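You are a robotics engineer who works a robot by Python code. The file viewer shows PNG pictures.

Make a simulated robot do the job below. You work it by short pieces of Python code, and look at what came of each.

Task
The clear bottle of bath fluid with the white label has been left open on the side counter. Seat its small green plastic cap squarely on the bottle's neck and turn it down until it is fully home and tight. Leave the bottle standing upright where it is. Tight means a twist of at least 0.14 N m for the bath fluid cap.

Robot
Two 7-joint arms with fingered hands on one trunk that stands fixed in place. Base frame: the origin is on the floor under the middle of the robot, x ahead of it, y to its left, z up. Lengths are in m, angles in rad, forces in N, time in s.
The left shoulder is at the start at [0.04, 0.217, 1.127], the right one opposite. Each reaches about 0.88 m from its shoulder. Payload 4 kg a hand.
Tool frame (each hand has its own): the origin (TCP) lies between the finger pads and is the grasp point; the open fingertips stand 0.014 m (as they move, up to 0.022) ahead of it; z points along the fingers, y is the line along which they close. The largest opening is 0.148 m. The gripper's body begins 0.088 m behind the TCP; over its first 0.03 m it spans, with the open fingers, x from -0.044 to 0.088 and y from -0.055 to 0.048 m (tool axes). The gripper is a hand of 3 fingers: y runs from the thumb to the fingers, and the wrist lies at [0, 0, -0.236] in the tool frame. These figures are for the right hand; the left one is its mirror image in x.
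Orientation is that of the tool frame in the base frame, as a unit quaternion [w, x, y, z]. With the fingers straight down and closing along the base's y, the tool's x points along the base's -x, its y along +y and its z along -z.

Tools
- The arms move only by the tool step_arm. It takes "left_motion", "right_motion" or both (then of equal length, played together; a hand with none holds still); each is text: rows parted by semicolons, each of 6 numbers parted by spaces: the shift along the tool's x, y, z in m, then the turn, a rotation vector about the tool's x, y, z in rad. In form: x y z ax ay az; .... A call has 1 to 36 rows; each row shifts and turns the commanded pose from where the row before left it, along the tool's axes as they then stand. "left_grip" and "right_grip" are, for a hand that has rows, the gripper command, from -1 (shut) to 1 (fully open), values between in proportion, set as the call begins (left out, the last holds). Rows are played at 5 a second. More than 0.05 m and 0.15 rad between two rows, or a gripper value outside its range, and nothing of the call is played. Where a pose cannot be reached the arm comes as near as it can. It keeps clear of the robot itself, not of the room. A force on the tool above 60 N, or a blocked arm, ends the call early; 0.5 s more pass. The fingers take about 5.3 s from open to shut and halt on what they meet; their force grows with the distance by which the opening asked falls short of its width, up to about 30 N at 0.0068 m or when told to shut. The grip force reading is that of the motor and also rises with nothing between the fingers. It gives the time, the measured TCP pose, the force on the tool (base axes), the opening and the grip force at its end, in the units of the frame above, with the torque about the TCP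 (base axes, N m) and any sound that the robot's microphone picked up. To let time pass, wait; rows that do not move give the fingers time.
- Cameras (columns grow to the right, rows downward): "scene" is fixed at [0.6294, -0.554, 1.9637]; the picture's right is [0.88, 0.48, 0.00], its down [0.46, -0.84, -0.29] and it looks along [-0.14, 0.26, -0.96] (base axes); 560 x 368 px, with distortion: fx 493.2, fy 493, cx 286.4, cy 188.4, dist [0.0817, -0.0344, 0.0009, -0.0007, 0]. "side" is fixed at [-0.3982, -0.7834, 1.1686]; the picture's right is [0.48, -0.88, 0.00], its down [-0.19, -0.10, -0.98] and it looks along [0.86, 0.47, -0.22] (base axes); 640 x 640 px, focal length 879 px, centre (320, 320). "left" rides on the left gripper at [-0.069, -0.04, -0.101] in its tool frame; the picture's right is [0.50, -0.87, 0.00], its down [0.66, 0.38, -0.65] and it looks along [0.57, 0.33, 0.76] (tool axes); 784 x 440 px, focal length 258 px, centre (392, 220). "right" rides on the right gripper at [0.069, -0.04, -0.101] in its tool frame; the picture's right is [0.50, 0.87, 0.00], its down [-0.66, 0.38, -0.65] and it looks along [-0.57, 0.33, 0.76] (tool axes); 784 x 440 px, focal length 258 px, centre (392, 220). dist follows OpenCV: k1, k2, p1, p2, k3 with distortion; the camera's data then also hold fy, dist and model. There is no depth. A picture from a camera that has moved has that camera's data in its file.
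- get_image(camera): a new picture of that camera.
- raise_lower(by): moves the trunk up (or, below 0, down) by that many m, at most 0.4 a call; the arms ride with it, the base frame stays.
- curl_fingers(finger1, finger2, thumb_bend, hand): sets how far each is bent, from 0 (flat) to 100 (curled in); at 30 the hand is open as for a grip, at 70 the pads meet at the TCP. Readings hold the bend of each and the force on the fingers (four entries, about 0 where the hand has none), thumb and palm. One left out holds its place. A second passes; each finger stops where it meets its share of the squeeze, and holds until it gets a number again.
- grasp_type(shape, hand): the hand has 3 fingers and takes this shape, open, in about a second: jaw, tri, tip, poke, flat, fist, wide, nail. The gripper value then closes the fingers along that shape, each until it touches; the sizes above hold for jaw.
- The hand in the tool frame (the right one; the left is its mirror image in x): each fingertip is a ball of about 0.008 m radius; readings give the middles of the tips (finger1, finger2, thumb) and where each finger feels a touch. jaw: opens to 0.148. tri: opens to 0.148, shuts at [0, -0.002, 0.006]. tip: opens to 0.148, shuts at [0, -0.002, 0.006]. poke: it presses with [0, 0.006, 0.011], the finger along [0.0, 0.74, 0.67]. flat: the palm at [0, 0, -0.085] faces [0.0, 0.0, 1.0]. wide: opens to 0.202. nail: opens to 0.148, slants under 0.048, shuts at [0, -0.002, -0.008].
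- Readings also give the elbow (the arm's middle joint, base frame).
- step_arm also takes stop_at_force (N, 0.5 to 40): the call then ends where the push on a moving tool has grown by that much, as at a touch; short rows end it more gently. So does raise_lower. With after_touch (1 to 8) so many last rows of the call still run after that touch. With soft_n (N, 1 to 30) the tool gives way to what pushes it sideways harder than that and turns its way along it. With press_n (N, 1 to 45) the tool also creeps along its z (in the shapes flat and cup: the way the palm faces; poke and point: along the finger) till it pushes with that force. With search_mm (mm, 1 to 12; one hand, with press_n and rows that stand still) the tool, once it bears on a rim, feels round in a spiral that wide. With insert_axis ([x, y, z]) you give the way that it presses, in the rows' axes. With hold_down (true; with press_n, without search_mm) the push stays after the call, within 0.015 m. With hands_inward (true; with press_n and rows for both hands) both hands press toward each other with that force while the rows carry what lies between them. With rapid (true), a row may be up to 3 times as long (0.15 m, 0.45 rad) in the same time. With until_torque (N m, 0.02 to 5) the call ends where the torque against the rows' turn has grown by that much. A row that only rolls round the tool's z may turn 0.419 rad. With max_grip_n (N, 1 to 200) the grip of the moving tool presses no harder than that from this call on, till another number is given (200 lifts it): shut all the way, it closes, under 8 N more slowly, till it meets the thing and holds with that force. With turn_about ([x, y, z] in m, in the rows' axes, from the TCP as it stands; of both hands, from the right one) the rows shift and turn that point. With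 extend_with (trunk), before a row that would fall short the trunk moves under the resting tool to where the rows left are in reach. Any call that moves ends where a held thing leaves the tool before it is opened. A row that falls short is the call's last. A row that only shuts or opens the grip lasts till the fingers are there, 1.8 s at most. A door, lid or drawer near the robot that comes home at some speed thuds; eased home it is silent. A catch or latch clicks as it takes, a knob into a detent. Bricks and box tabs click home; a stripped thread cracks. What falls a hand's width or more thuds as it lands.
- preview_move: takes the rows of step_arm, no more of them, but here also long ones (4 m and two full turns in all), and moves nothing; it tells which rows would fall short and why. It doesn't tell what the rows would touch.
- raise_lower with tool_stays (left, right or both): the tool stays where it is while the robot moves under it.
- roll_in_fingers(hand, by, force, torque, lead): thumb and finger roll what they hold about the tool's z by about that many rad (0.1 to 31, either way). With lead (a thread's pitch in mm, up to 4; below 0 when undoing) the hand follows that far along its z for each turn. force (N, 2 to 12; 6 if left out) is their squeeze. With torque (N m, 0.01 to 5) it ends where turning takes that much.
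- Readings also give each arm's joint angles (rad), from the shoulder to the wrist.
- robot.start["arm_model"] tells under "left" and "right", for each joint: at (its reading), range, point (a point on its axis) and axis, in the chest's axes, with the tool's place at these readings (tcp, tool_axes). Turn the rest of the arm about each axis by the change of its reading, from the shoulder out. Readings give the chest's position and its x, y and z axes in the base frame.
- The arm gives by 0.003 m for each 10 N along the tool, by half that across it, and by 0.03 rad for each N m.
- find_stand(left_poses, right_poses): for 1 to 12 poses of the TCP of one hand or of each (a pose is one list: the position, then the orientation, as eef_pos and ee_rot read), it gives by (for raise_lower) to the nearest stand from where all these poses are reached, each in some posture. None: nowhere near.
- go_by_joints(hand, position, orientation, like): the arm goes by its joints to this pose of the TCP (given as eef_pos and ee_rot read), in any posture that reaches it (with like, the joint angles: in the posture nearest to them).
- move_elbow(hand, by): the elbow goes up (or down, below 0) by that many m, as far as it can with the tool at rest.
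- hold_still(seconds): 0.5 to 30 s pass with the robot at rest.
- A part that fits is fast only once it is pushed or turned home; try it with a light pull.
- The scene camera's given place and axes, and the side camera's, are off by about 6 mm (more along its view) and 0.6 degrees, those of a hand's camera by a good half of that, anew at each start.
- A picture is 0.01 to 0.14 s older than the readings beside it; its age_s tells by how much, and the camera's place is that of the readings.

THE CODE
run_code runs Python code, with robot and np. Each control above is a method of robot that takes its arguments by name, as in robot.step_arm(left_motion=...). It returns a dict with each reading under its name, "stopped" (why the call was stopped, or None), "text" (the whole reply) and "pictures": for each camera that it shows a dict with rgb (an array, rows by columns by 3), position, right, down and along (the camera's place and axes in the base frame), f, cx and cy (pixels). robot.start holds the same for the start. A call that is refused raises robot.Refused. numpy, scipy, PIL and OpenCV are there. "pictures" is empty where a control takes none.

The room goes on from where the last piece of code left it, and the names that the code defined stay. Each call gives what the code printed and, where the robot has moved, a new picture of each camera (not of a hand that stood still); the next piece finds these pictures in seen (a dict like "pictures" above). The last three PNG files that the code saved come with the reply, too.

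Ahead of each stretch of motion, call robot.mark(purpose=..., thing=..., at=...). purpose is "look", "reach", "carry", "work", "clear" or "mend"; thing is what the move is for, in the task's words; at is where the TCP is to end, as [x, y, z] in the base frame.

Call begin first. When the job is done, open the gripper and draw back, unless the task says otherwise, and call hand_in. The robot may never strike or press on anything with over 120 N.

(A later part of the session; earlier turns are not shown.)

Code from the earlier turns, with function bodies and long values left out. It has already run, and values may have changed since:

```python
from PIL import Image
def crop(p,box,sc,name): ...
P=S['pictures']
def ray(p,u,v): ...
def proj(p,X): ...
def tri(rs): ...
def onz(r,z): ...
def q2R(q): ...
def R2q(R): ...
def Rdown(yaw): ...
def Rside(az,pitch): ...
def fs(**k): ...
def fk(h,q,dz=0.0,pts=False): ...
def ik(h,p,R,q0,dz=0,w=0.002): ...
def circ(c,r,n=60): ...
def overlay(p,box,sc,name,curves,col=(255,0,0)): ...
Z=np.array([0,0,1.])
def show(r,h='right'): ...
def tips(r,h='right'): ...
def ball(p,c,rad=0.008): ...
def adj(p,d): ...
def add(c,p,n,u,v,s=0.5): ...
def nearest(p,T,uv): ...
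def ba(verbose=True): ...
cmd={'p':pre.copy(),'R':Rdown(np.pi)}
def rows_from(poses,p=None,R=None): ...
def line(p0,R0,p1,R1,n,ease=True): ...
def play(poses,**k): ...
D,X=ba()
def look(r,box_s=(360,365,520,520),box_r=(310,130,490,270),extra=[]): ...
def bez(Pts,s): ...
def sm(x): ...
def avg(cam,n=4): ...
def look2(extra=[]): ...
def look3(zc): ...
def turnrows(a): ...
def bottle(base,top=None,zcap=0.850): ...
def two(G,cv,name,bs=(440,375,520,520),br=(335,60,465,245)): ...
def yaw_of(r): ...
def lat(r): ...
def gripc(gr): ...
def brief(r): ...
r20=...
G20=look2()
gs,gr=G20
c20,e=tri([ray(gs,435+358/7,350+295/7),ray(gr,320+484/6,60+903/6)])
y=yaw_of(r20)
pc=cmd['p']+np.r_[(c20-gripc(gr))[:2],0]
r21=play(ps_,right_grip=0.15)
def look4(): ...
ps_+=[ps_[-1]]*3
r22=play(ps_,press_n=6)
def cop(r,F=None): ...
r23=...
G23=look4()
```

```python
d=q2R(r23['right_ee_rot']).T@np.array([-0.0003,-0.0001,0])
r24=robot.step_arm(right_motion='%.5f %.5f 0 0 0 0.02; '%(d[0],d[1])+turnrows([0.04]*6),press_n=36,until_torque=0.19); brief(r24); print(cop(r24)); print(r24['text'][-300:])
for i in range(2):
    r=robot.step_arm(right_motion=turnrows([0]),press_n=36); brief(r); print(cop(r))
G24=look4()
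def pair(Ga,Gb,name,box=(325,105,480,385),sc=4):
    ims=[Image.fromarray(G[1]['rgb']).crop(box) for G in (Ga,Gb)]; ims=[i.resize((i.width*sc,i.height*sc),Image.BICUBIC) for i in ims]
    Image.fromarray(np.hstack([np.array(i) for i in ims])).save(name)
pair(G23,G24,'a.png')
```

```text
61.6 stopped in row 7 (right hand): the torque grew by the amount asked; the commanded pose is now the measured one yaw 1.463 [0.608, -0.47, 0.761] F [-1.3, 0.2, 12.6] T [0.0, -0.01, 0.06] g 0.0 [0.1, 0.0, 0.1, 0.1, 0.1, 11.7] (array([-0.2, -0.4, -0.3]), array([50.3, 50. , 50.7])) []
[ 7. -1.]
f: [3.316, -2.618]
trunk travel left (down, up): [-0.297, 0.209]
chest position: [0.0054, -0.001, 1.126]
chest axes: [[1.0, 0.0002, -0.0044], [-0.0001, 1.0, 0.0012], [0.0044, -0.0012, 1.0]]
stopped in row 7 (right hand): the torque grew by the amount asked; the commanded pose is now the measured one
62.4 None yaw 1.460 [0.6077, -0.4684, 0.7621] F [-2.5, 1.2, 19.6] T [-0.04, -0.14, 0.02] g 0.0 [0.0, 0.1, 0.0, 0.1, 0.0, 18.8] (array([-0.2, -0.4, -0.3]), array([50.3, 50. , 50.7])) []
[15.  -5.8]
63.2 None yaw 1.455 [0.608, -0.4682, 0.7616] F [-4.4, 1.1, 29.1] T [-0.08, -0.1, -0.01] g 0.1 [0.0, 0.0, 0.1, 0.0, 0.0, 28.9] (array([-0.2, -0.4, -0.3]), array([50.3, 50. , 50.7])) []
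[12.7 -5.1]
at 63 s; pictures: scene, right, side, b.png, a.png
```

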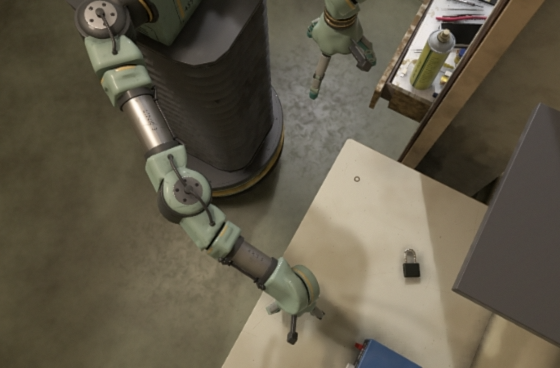

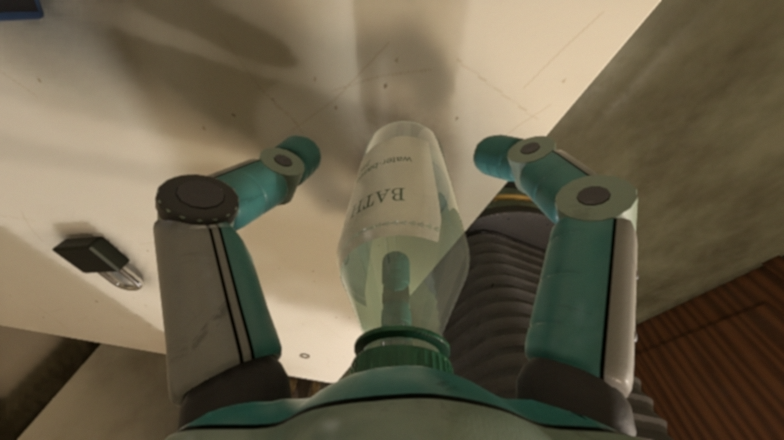

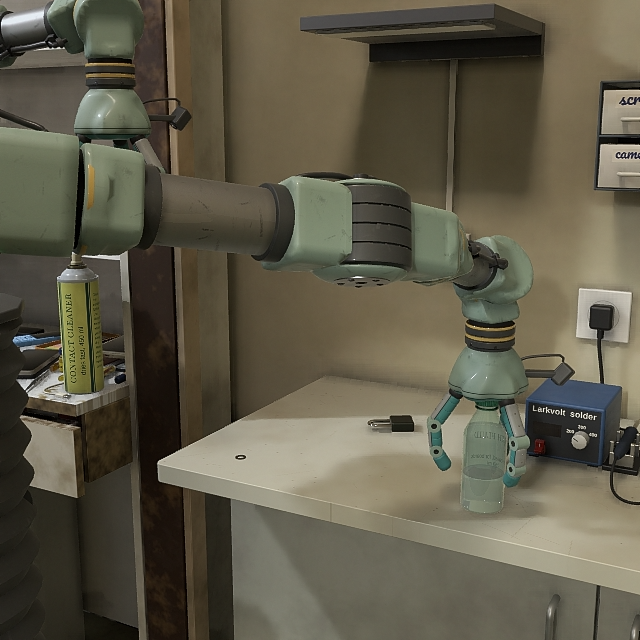

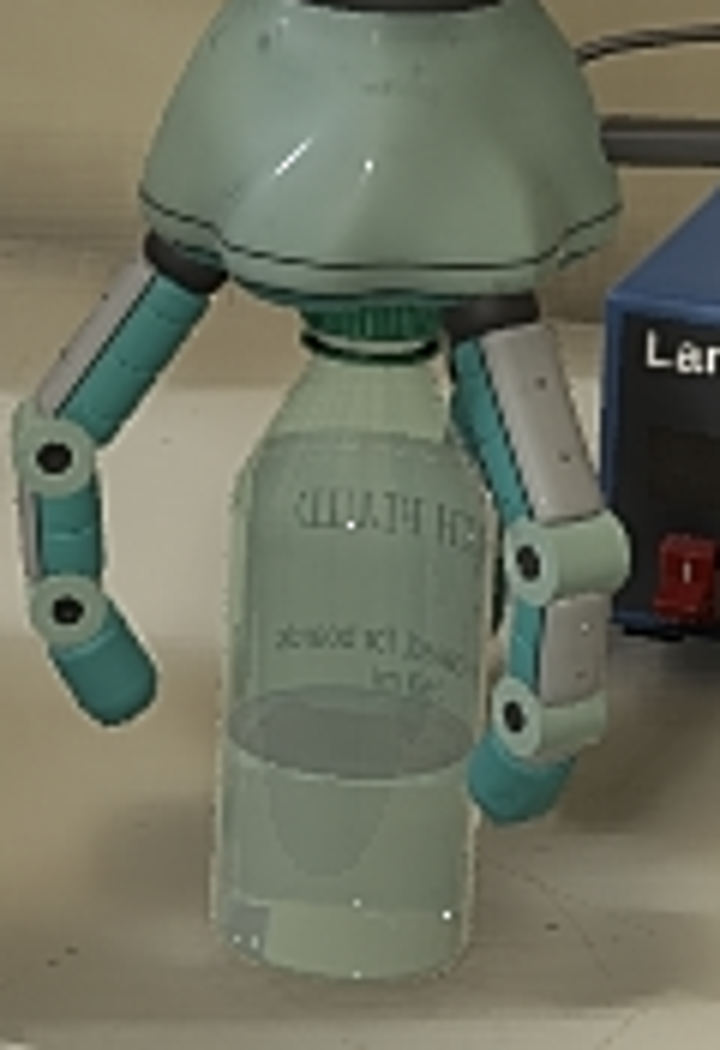

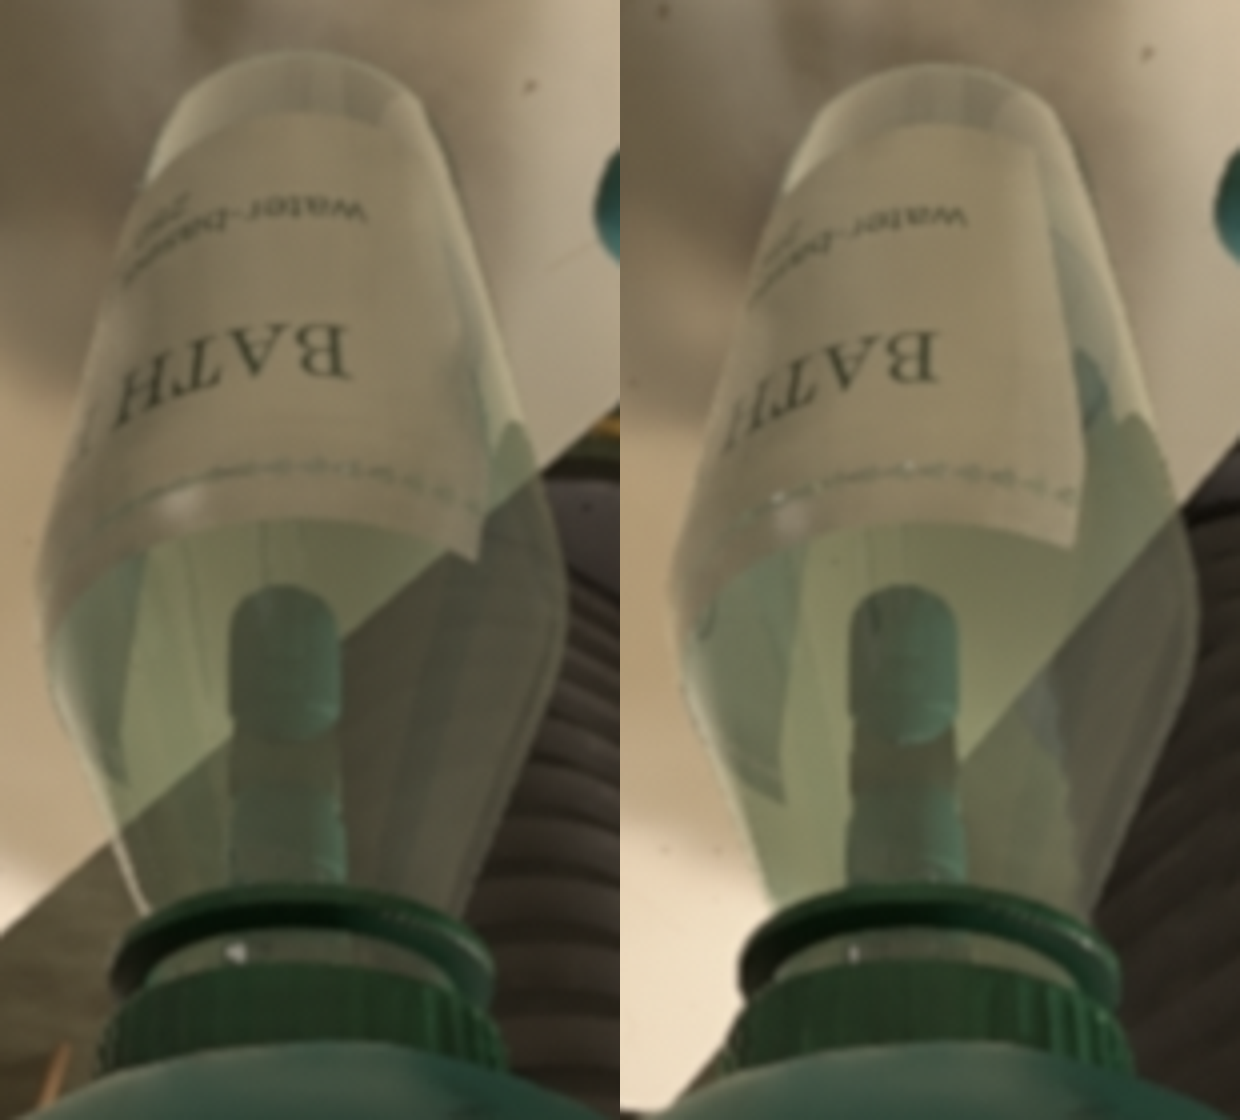

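```python
d=q2R(r['right_ee_rot']).T@np.array([-0.0026,0.0006,0])/2
r25=robot.step_arm(right_motion='; '.join(['%.5f %.5f 0 0 0 0'%(d[0],d[1])]*2)+'; '+turnrows([0]),press_n=36); brief(r25); print(cop(r25))
if np.linalg.norm(cop(r25))<11:
    r26=robot.step_arm(right_motion=turnrows([0.03,0.03,0.02]),press_n=36); brief(r26); print(cop(r26))
    for i in range(4):
        r=robot.step_arm(right_motion=turnrows([0]),press_n=36); brief(r); print(cop(r))
G26=look4(); pair(G24,G26,'a.png')
```

```text
64.1 None yaw 1.455 [0.6065, -0.4687, 0.7603] F [-4.5, 0.8, 34.6] T [-0.1, -0.08, 0.04] g 0.2 [0.0, 0.0, 0.0, 0.0, 0.0, 35.5] (array([-0.2, -0.4, -0.3]), array([50.3, 50. , 50.7])) []
[10.1 -4.3]
65.1 None yaw 1.380 [0.6067, -0.4682, 0.7603] F [-3.1, 0.3, 35.5] T [-0.05, 0.0, 0.21] g 0.1 [0.1, 0.0, 0.0, 0.0, 0.1, 35.1] (array([-0.2, -0.4, -0.3]), array([50.3, 50. , 50.7])) []
[ 5.2 -1.9]
65.6 None yaw 1.378 [0.6069, -0.4678, 0.7601] F [-2.5, 0.5, 38.1] T [-0.06, 0.02, 0.12] g 0.0 [0.0, 0.0, 0.1, 0.1, 0.0, 37.0] (array([-0.2, -0.4, -0.3]), array([50.3, 50. , 50.7])) []
[ 3.4 -2.4]
66.0 None yaw 1.378 [0.6069, -0.4675, 0.7601] F [-2.3, -0.2, 35.3] T [-0.04, -0.01, 0.12] g 0.1 [0.1, 0.0, 0.0, 0.1, 0.0, 35.5] (array([-0.2, -0.4, -0.3]), array([50.3, 50. , 50.7])) []
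[ 4.2 -0.8]
66.4 None yaw 1.376 [0.6069, -0.4676, 0.7602] F [-3.1, 1.3, 34.9] T [-0.07, -0.03, 0.13] g 0.0 [0.1, 0.1, 0.0, 0.0, 0.0, 35.2] (array([-0.2, -0.4, -0.3]), array([50.3, 50. , 50.7])) []
[ 6.2 -4.2]
66.8 None yaw 1.377 [0.607, -0.4675, 0.7601] F [-1.9, -0.1, 37.0] T [-0.09, 0.05, 0.1] g 0.0 [0.0, 0.0, 0.0, 0.1, 0.0, 36.6] (array([-0.2, -0.4, -0.3]), array([50.3, 50. , 50.7])) []
[ 1.7 -2.3]
at 67 s; pictures: scene, right, side, b.png, a.png
```

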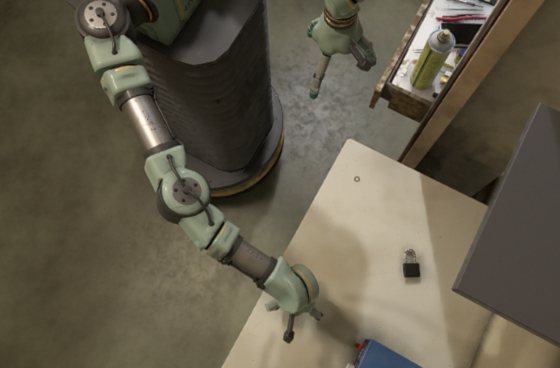

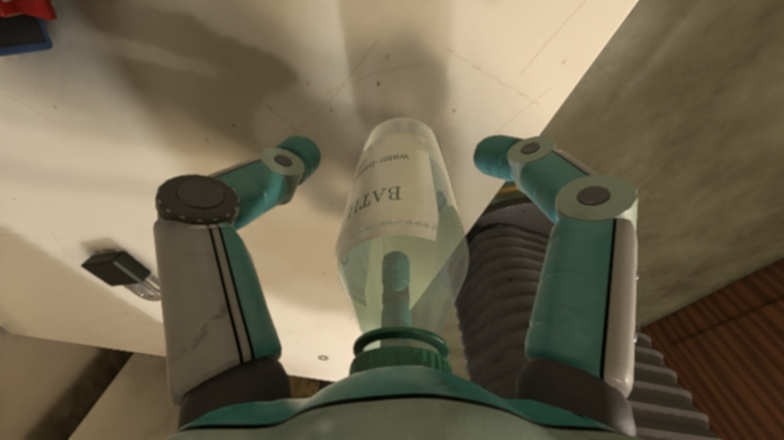

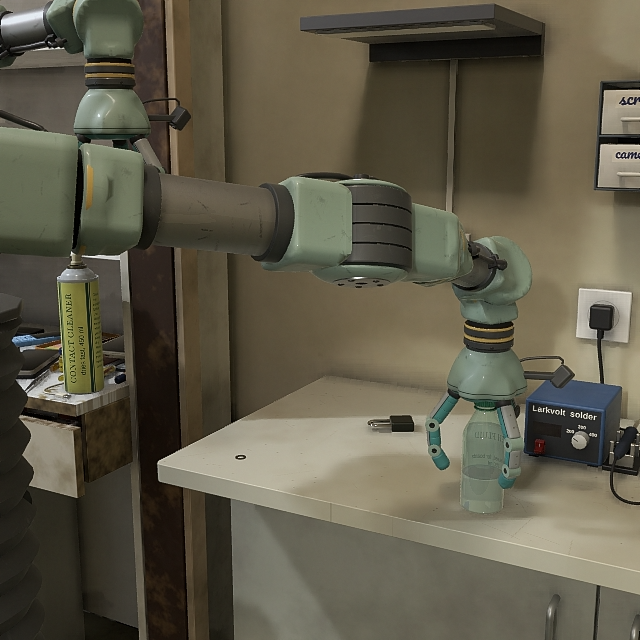

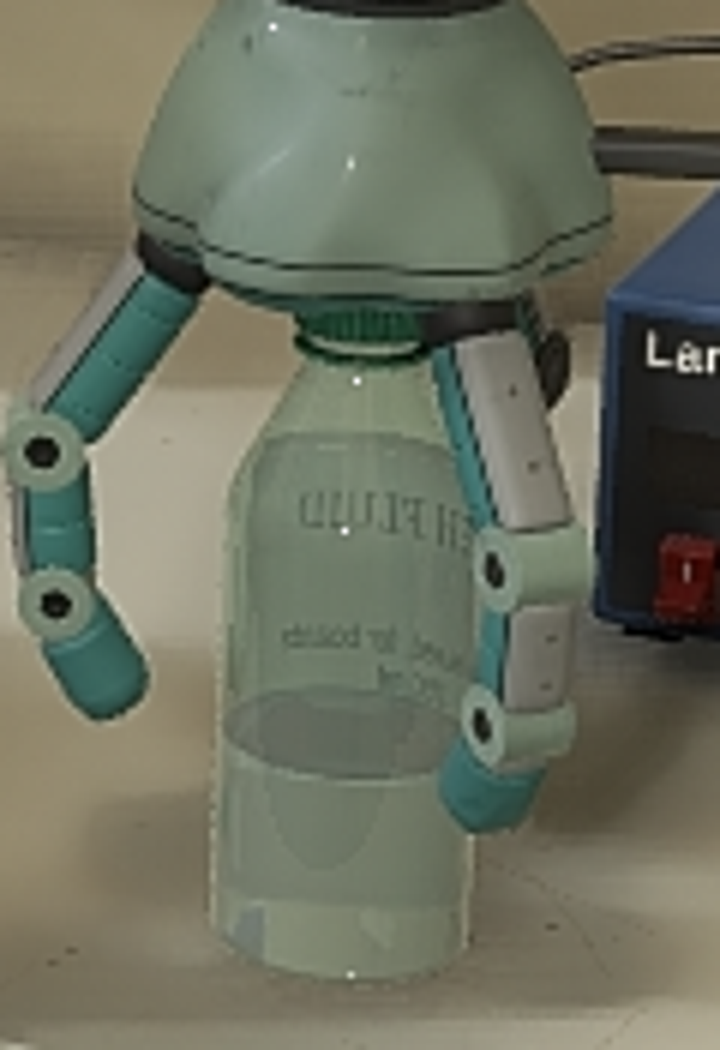

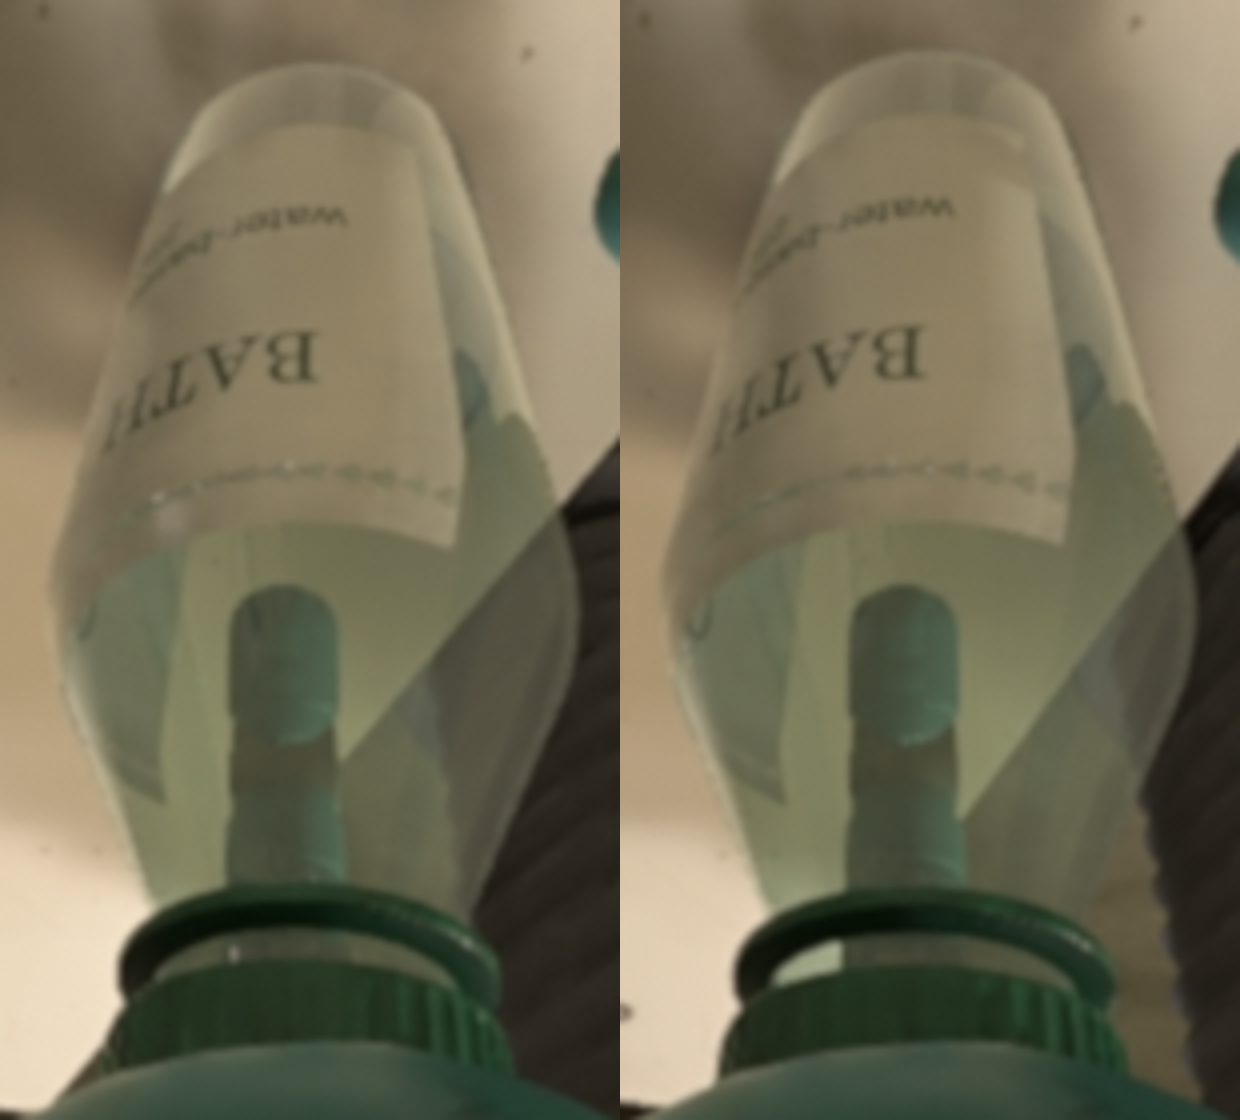

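```python
d=q2R(r['right_ee_rot']).T@np.array([-0.0008,0.0002,0])
r27=robot.step_arm(right_motion='%.5f %.5f 0 0 0 0; '%(d[0],d[1])+turnrows([0,0.02]+[0.025]*6),press_n=44); brief(r27); print(cop(r27)); print(r27['text'][-200:])
for i in range(4):
    r=robot.step_arm(right_motion=turnrows([0]),press_n=44); brief(r); print(cop(r))
G27=look4(); pair(G26,G27,'a.png')
```

```text
69.0 None yaw 1.218 [0.6066, -0.4675, 0.7598] F [-1.7, 1.3, 43.4] T [0.01, 0.01, 0.29] g 0.0 [0.1, 0.1, 0.0, 0.0, 0.0, 43.8] (array([-0.2, -0.4, -0.3]), array([50.3, 50. , 50.7])) []
[ 2.1 -1.5]
ut the tool's z of: [3.142, -2.793]
trunk travel left (down, up): [-0.297, 0.209]
chest position: [0.0001, 0.0016, 1.1263]
chest axes: [[1.0, 0.0, 0.0006], [0.0, 1.0, -0.0023], [-0.0006, 0.0023, 1.0]]
69.3 None yaw 1.216 [0.6066, -0.4675, 0.7598] F [-2.1, 0.7, 44.1] T [-0.03, 0.03, 0.21] g 0.1 [0.1, 0.0, 0.0, 0.0, 0.0, 44.0] (array([-0.2, -0.4, -0.3]), array([50.3, 50. , 50.7])) []
[ 2.1 -1.6]
69.7 None yaw 1.216 [0.6066, -0.4675, 0.7598] F [-2.4, -0.4, 44.0] T [-0.09, 0.04, 0.24] g 0.0 [0.0, 0.0, 0.0, 0.0, 0.0, 43.9] (array([-0.2, -0.4, -0.3]), array([50.3, 50. , 50.7])) []
[ 2.3 -1.5]
70.1 None yaw 1.213 [0.6066, -0.4675, 0.7598] F [-2.1, 0.7, 44.5] T [-0.03, 0.03, 0.19] g 0.0 [0.1, 0.0, 0.0, 0.0, 0.0, 43.9] (array([-0.2, -0.4, -0.3]), array([50.3, 50. , 50.7])) []
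[ 2.1 -1.6]
70.5 None yaw 1.213 [0.6066, -0.4675, 0.7598] F [-2.4, -0.2, 43.5] T [-0.05, 0.08, 0.15] g 0.1 [0.0, 0.1, 0.1, 0.1, 0.0, 43.9] (array([-0.2, -0.4, -0.3]), array([50.3, 50. , 50.7])) []
[ 1.4 -0.9]
at 71 s; pictures: scene, right, side, b.png, a.png
```

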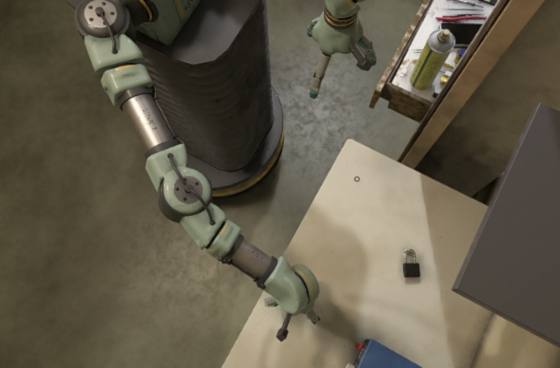

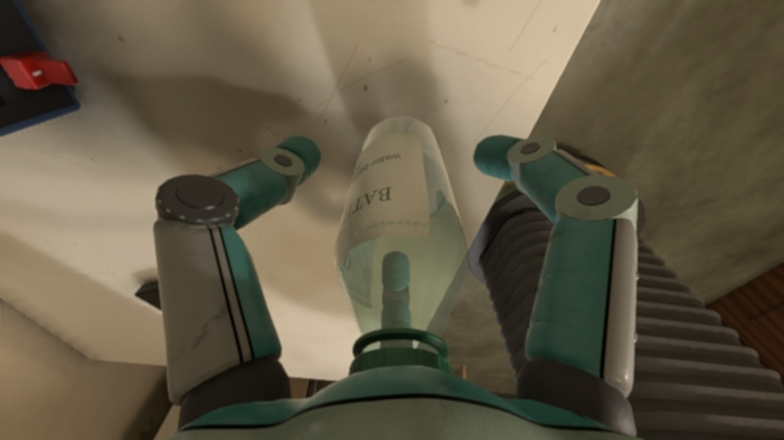

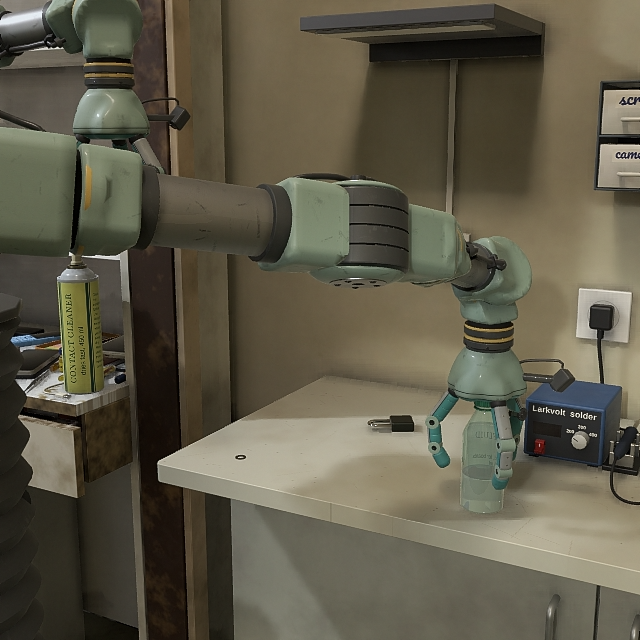

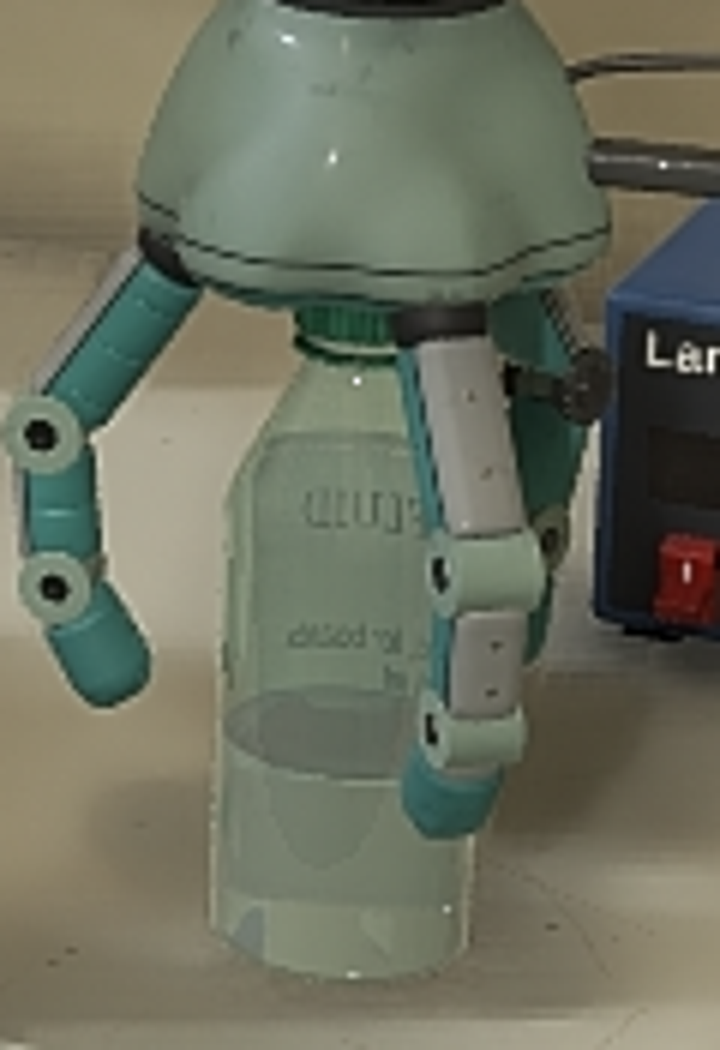

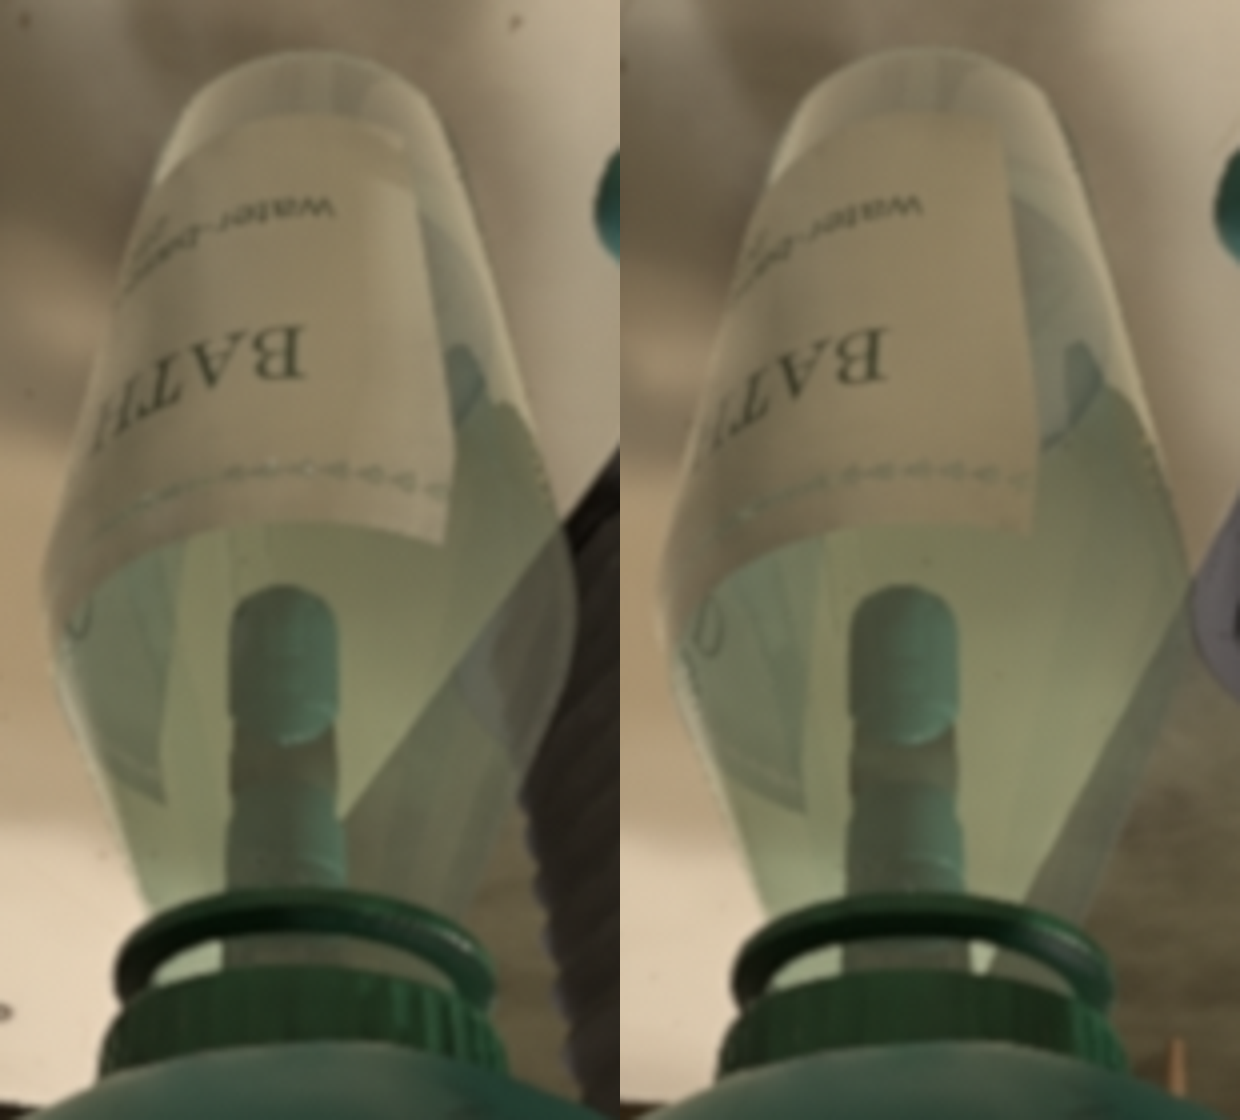

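```python
y=yaw_of(r); cmd['R']=Rdown(y); cmd['p']=np.array(r['right_eef_pos'])
dz=np.cumsum([0.003,0.004,0.004,0.005,0.009,0.018,0.027,0.03,0.03,0.03,0.025,0.02,0.012,0.006,0.002])
dx=np.cumsum([0,0,0,0,0,0,0,0,0,0.006,0.016,0.026,0.03,0.024,0.01])
ps_=[(cmd['p']+[-b,0.25*b,a],cmd['R']) for a,b in zip(dz,dx)]
pv=robot.preview_move(right_motion=rows_from(ps_))['text']; print(pv)
if 'short' not in pv:
    robot.mark(purpose='clear',thing='bottle of bath fluid',at=[float(v) for v in ps_[-1][0]-Z*0.012])
    r28=play(ps_,right_grip=1); brief(r28); print(r28['text'][-200:])
    gs=adj(avg('side',6),D['side']); gc=adj(avg('scene'),D['scene'])
    def sbs(a,b,box,sc,name):
        ims=[Image.fromarray(g['rgb']).crop(box) for g in (a,b)]
        Image.fromarray(np.hstack([np.array(i.resize((i.width*sc,i.height*sc),Image.BICUBIC)) for i in ims])).save(name)
    sbs(P['side'],gs,(445,375,520,525),8,'a.png'); sbs(P['scene'],gc,(265,240,430,368),4,'b.png')
```

```text
every row is in reach
right fingertips at the last pose, as now bent (base frame): [[0.45, -0.474, 0.953], [0.481, -0.393, 0.954], [0.535, -0.459, 0.954]]
74.7 None yaw 1.205 [0.4878, -0.4428, 0.9597] F [0.8, 0.1, -1.2] T [0.02, 0.0, 0.02] g 0.0 [0.0, 0.0, 0.1, 0.1, 0.1, 0.0] (array([0.6, 0.5, 0.2]), array([82.4, 82.2, 81.7])) []
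out the tool's z of: [2.967, -3.142]
trunk travel left (down, up): [-0.297, 0.209]
chest position: [0.0051, -0.0009, 1.1242]
chest axes: [[1.0, 0.0, -0.0044], [0.0, 1.0, 0.002], [0.0044, -0.002, 1.0]]
at 75 s; pictures: scene, right, left, side, a.png, b.png
```

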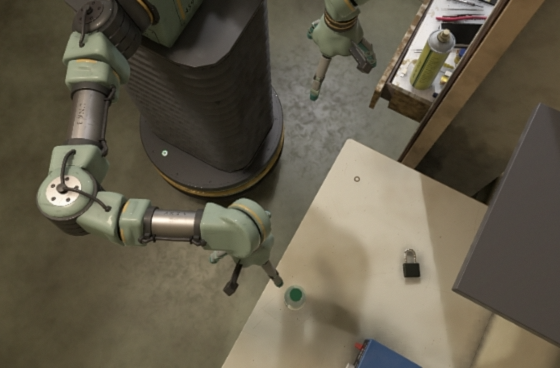

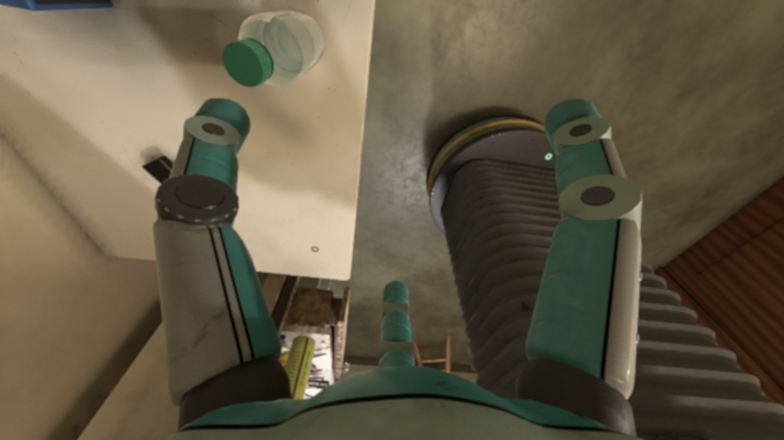

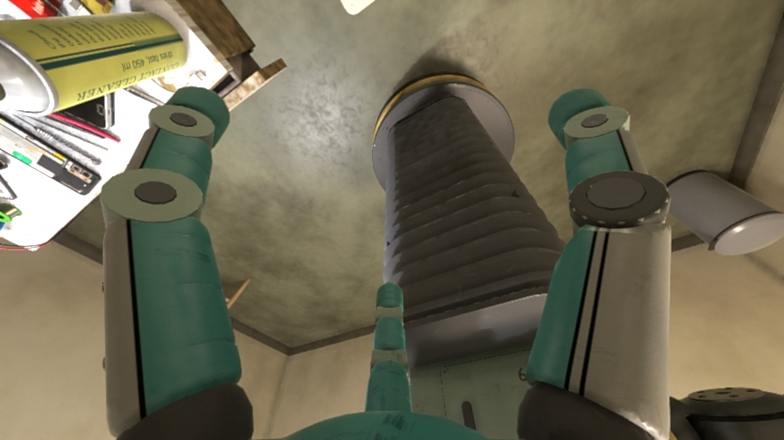

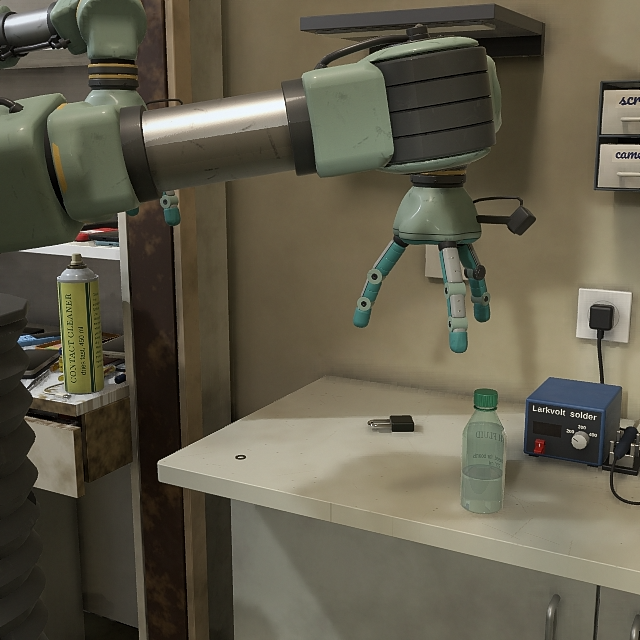

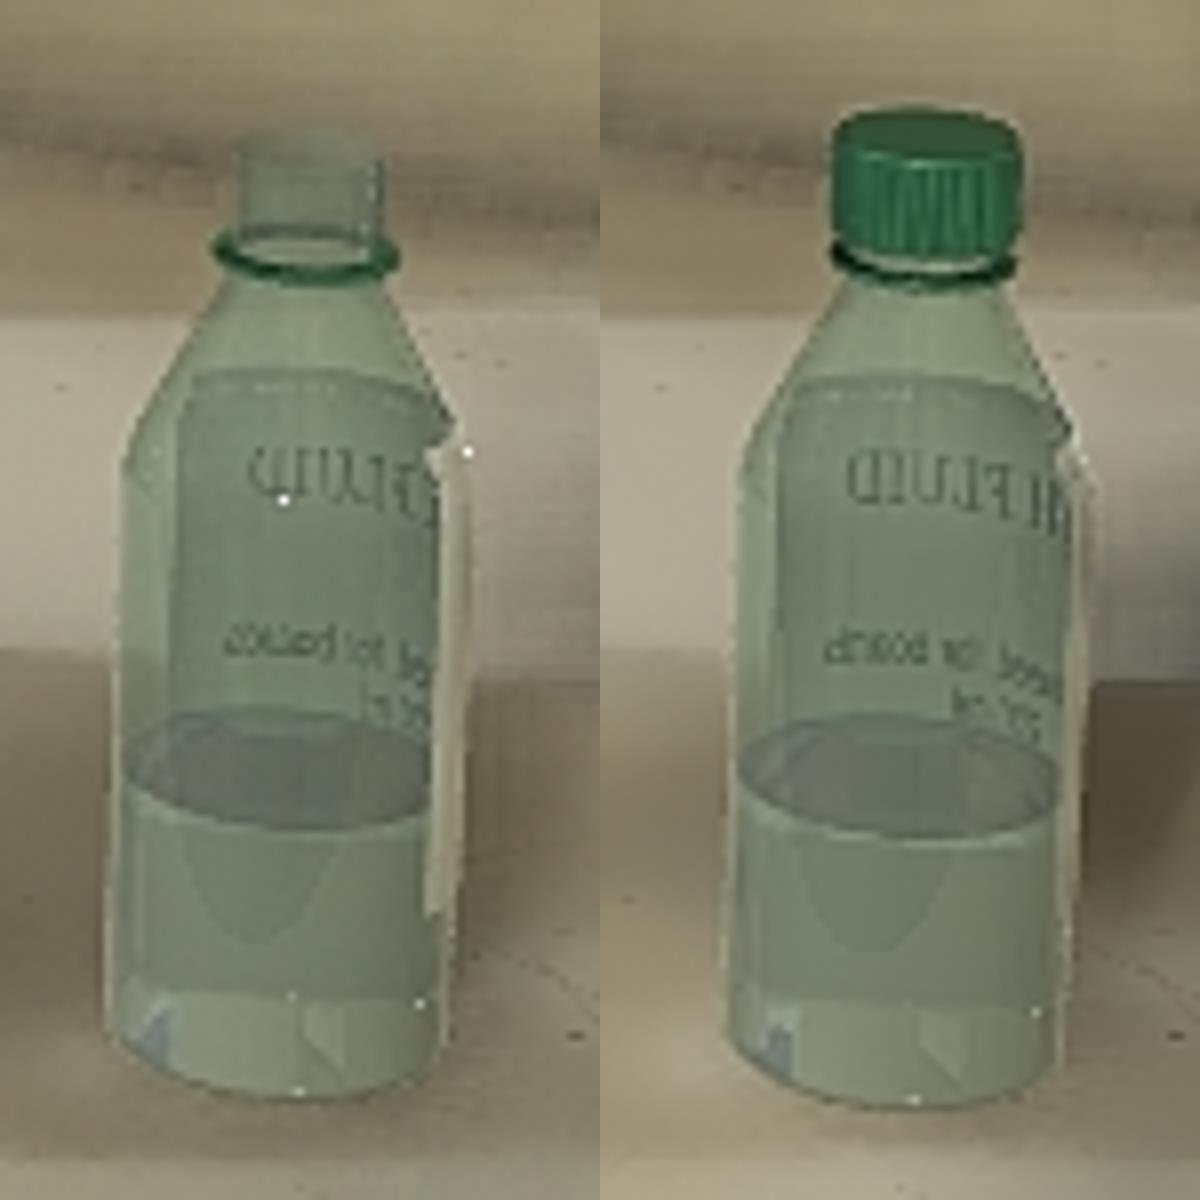

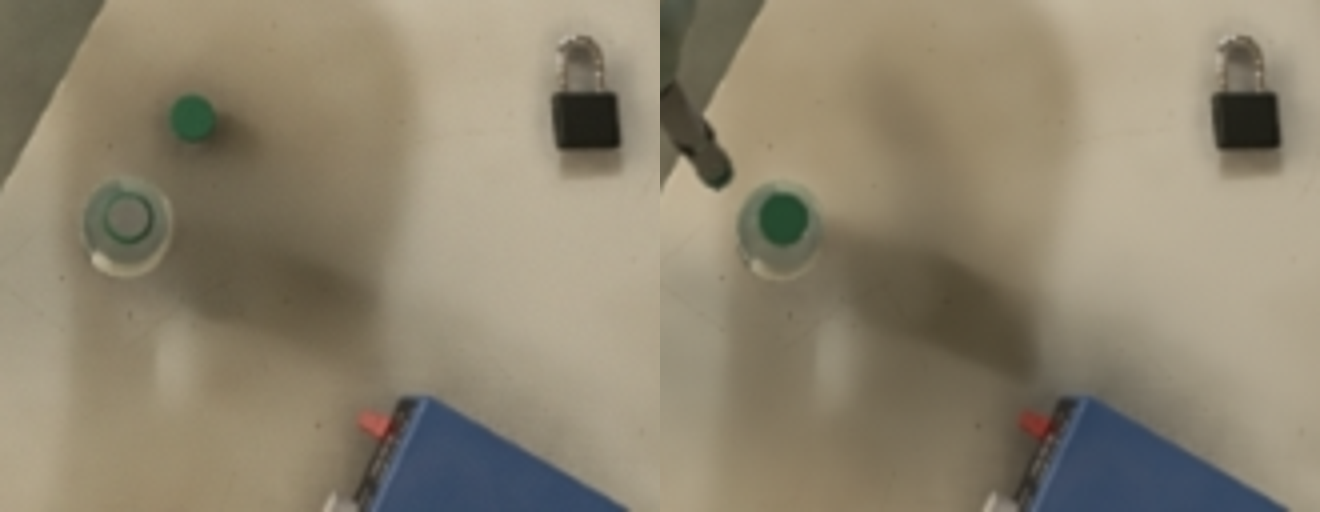

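Request:
hand_in()

```text
Handed in.
```

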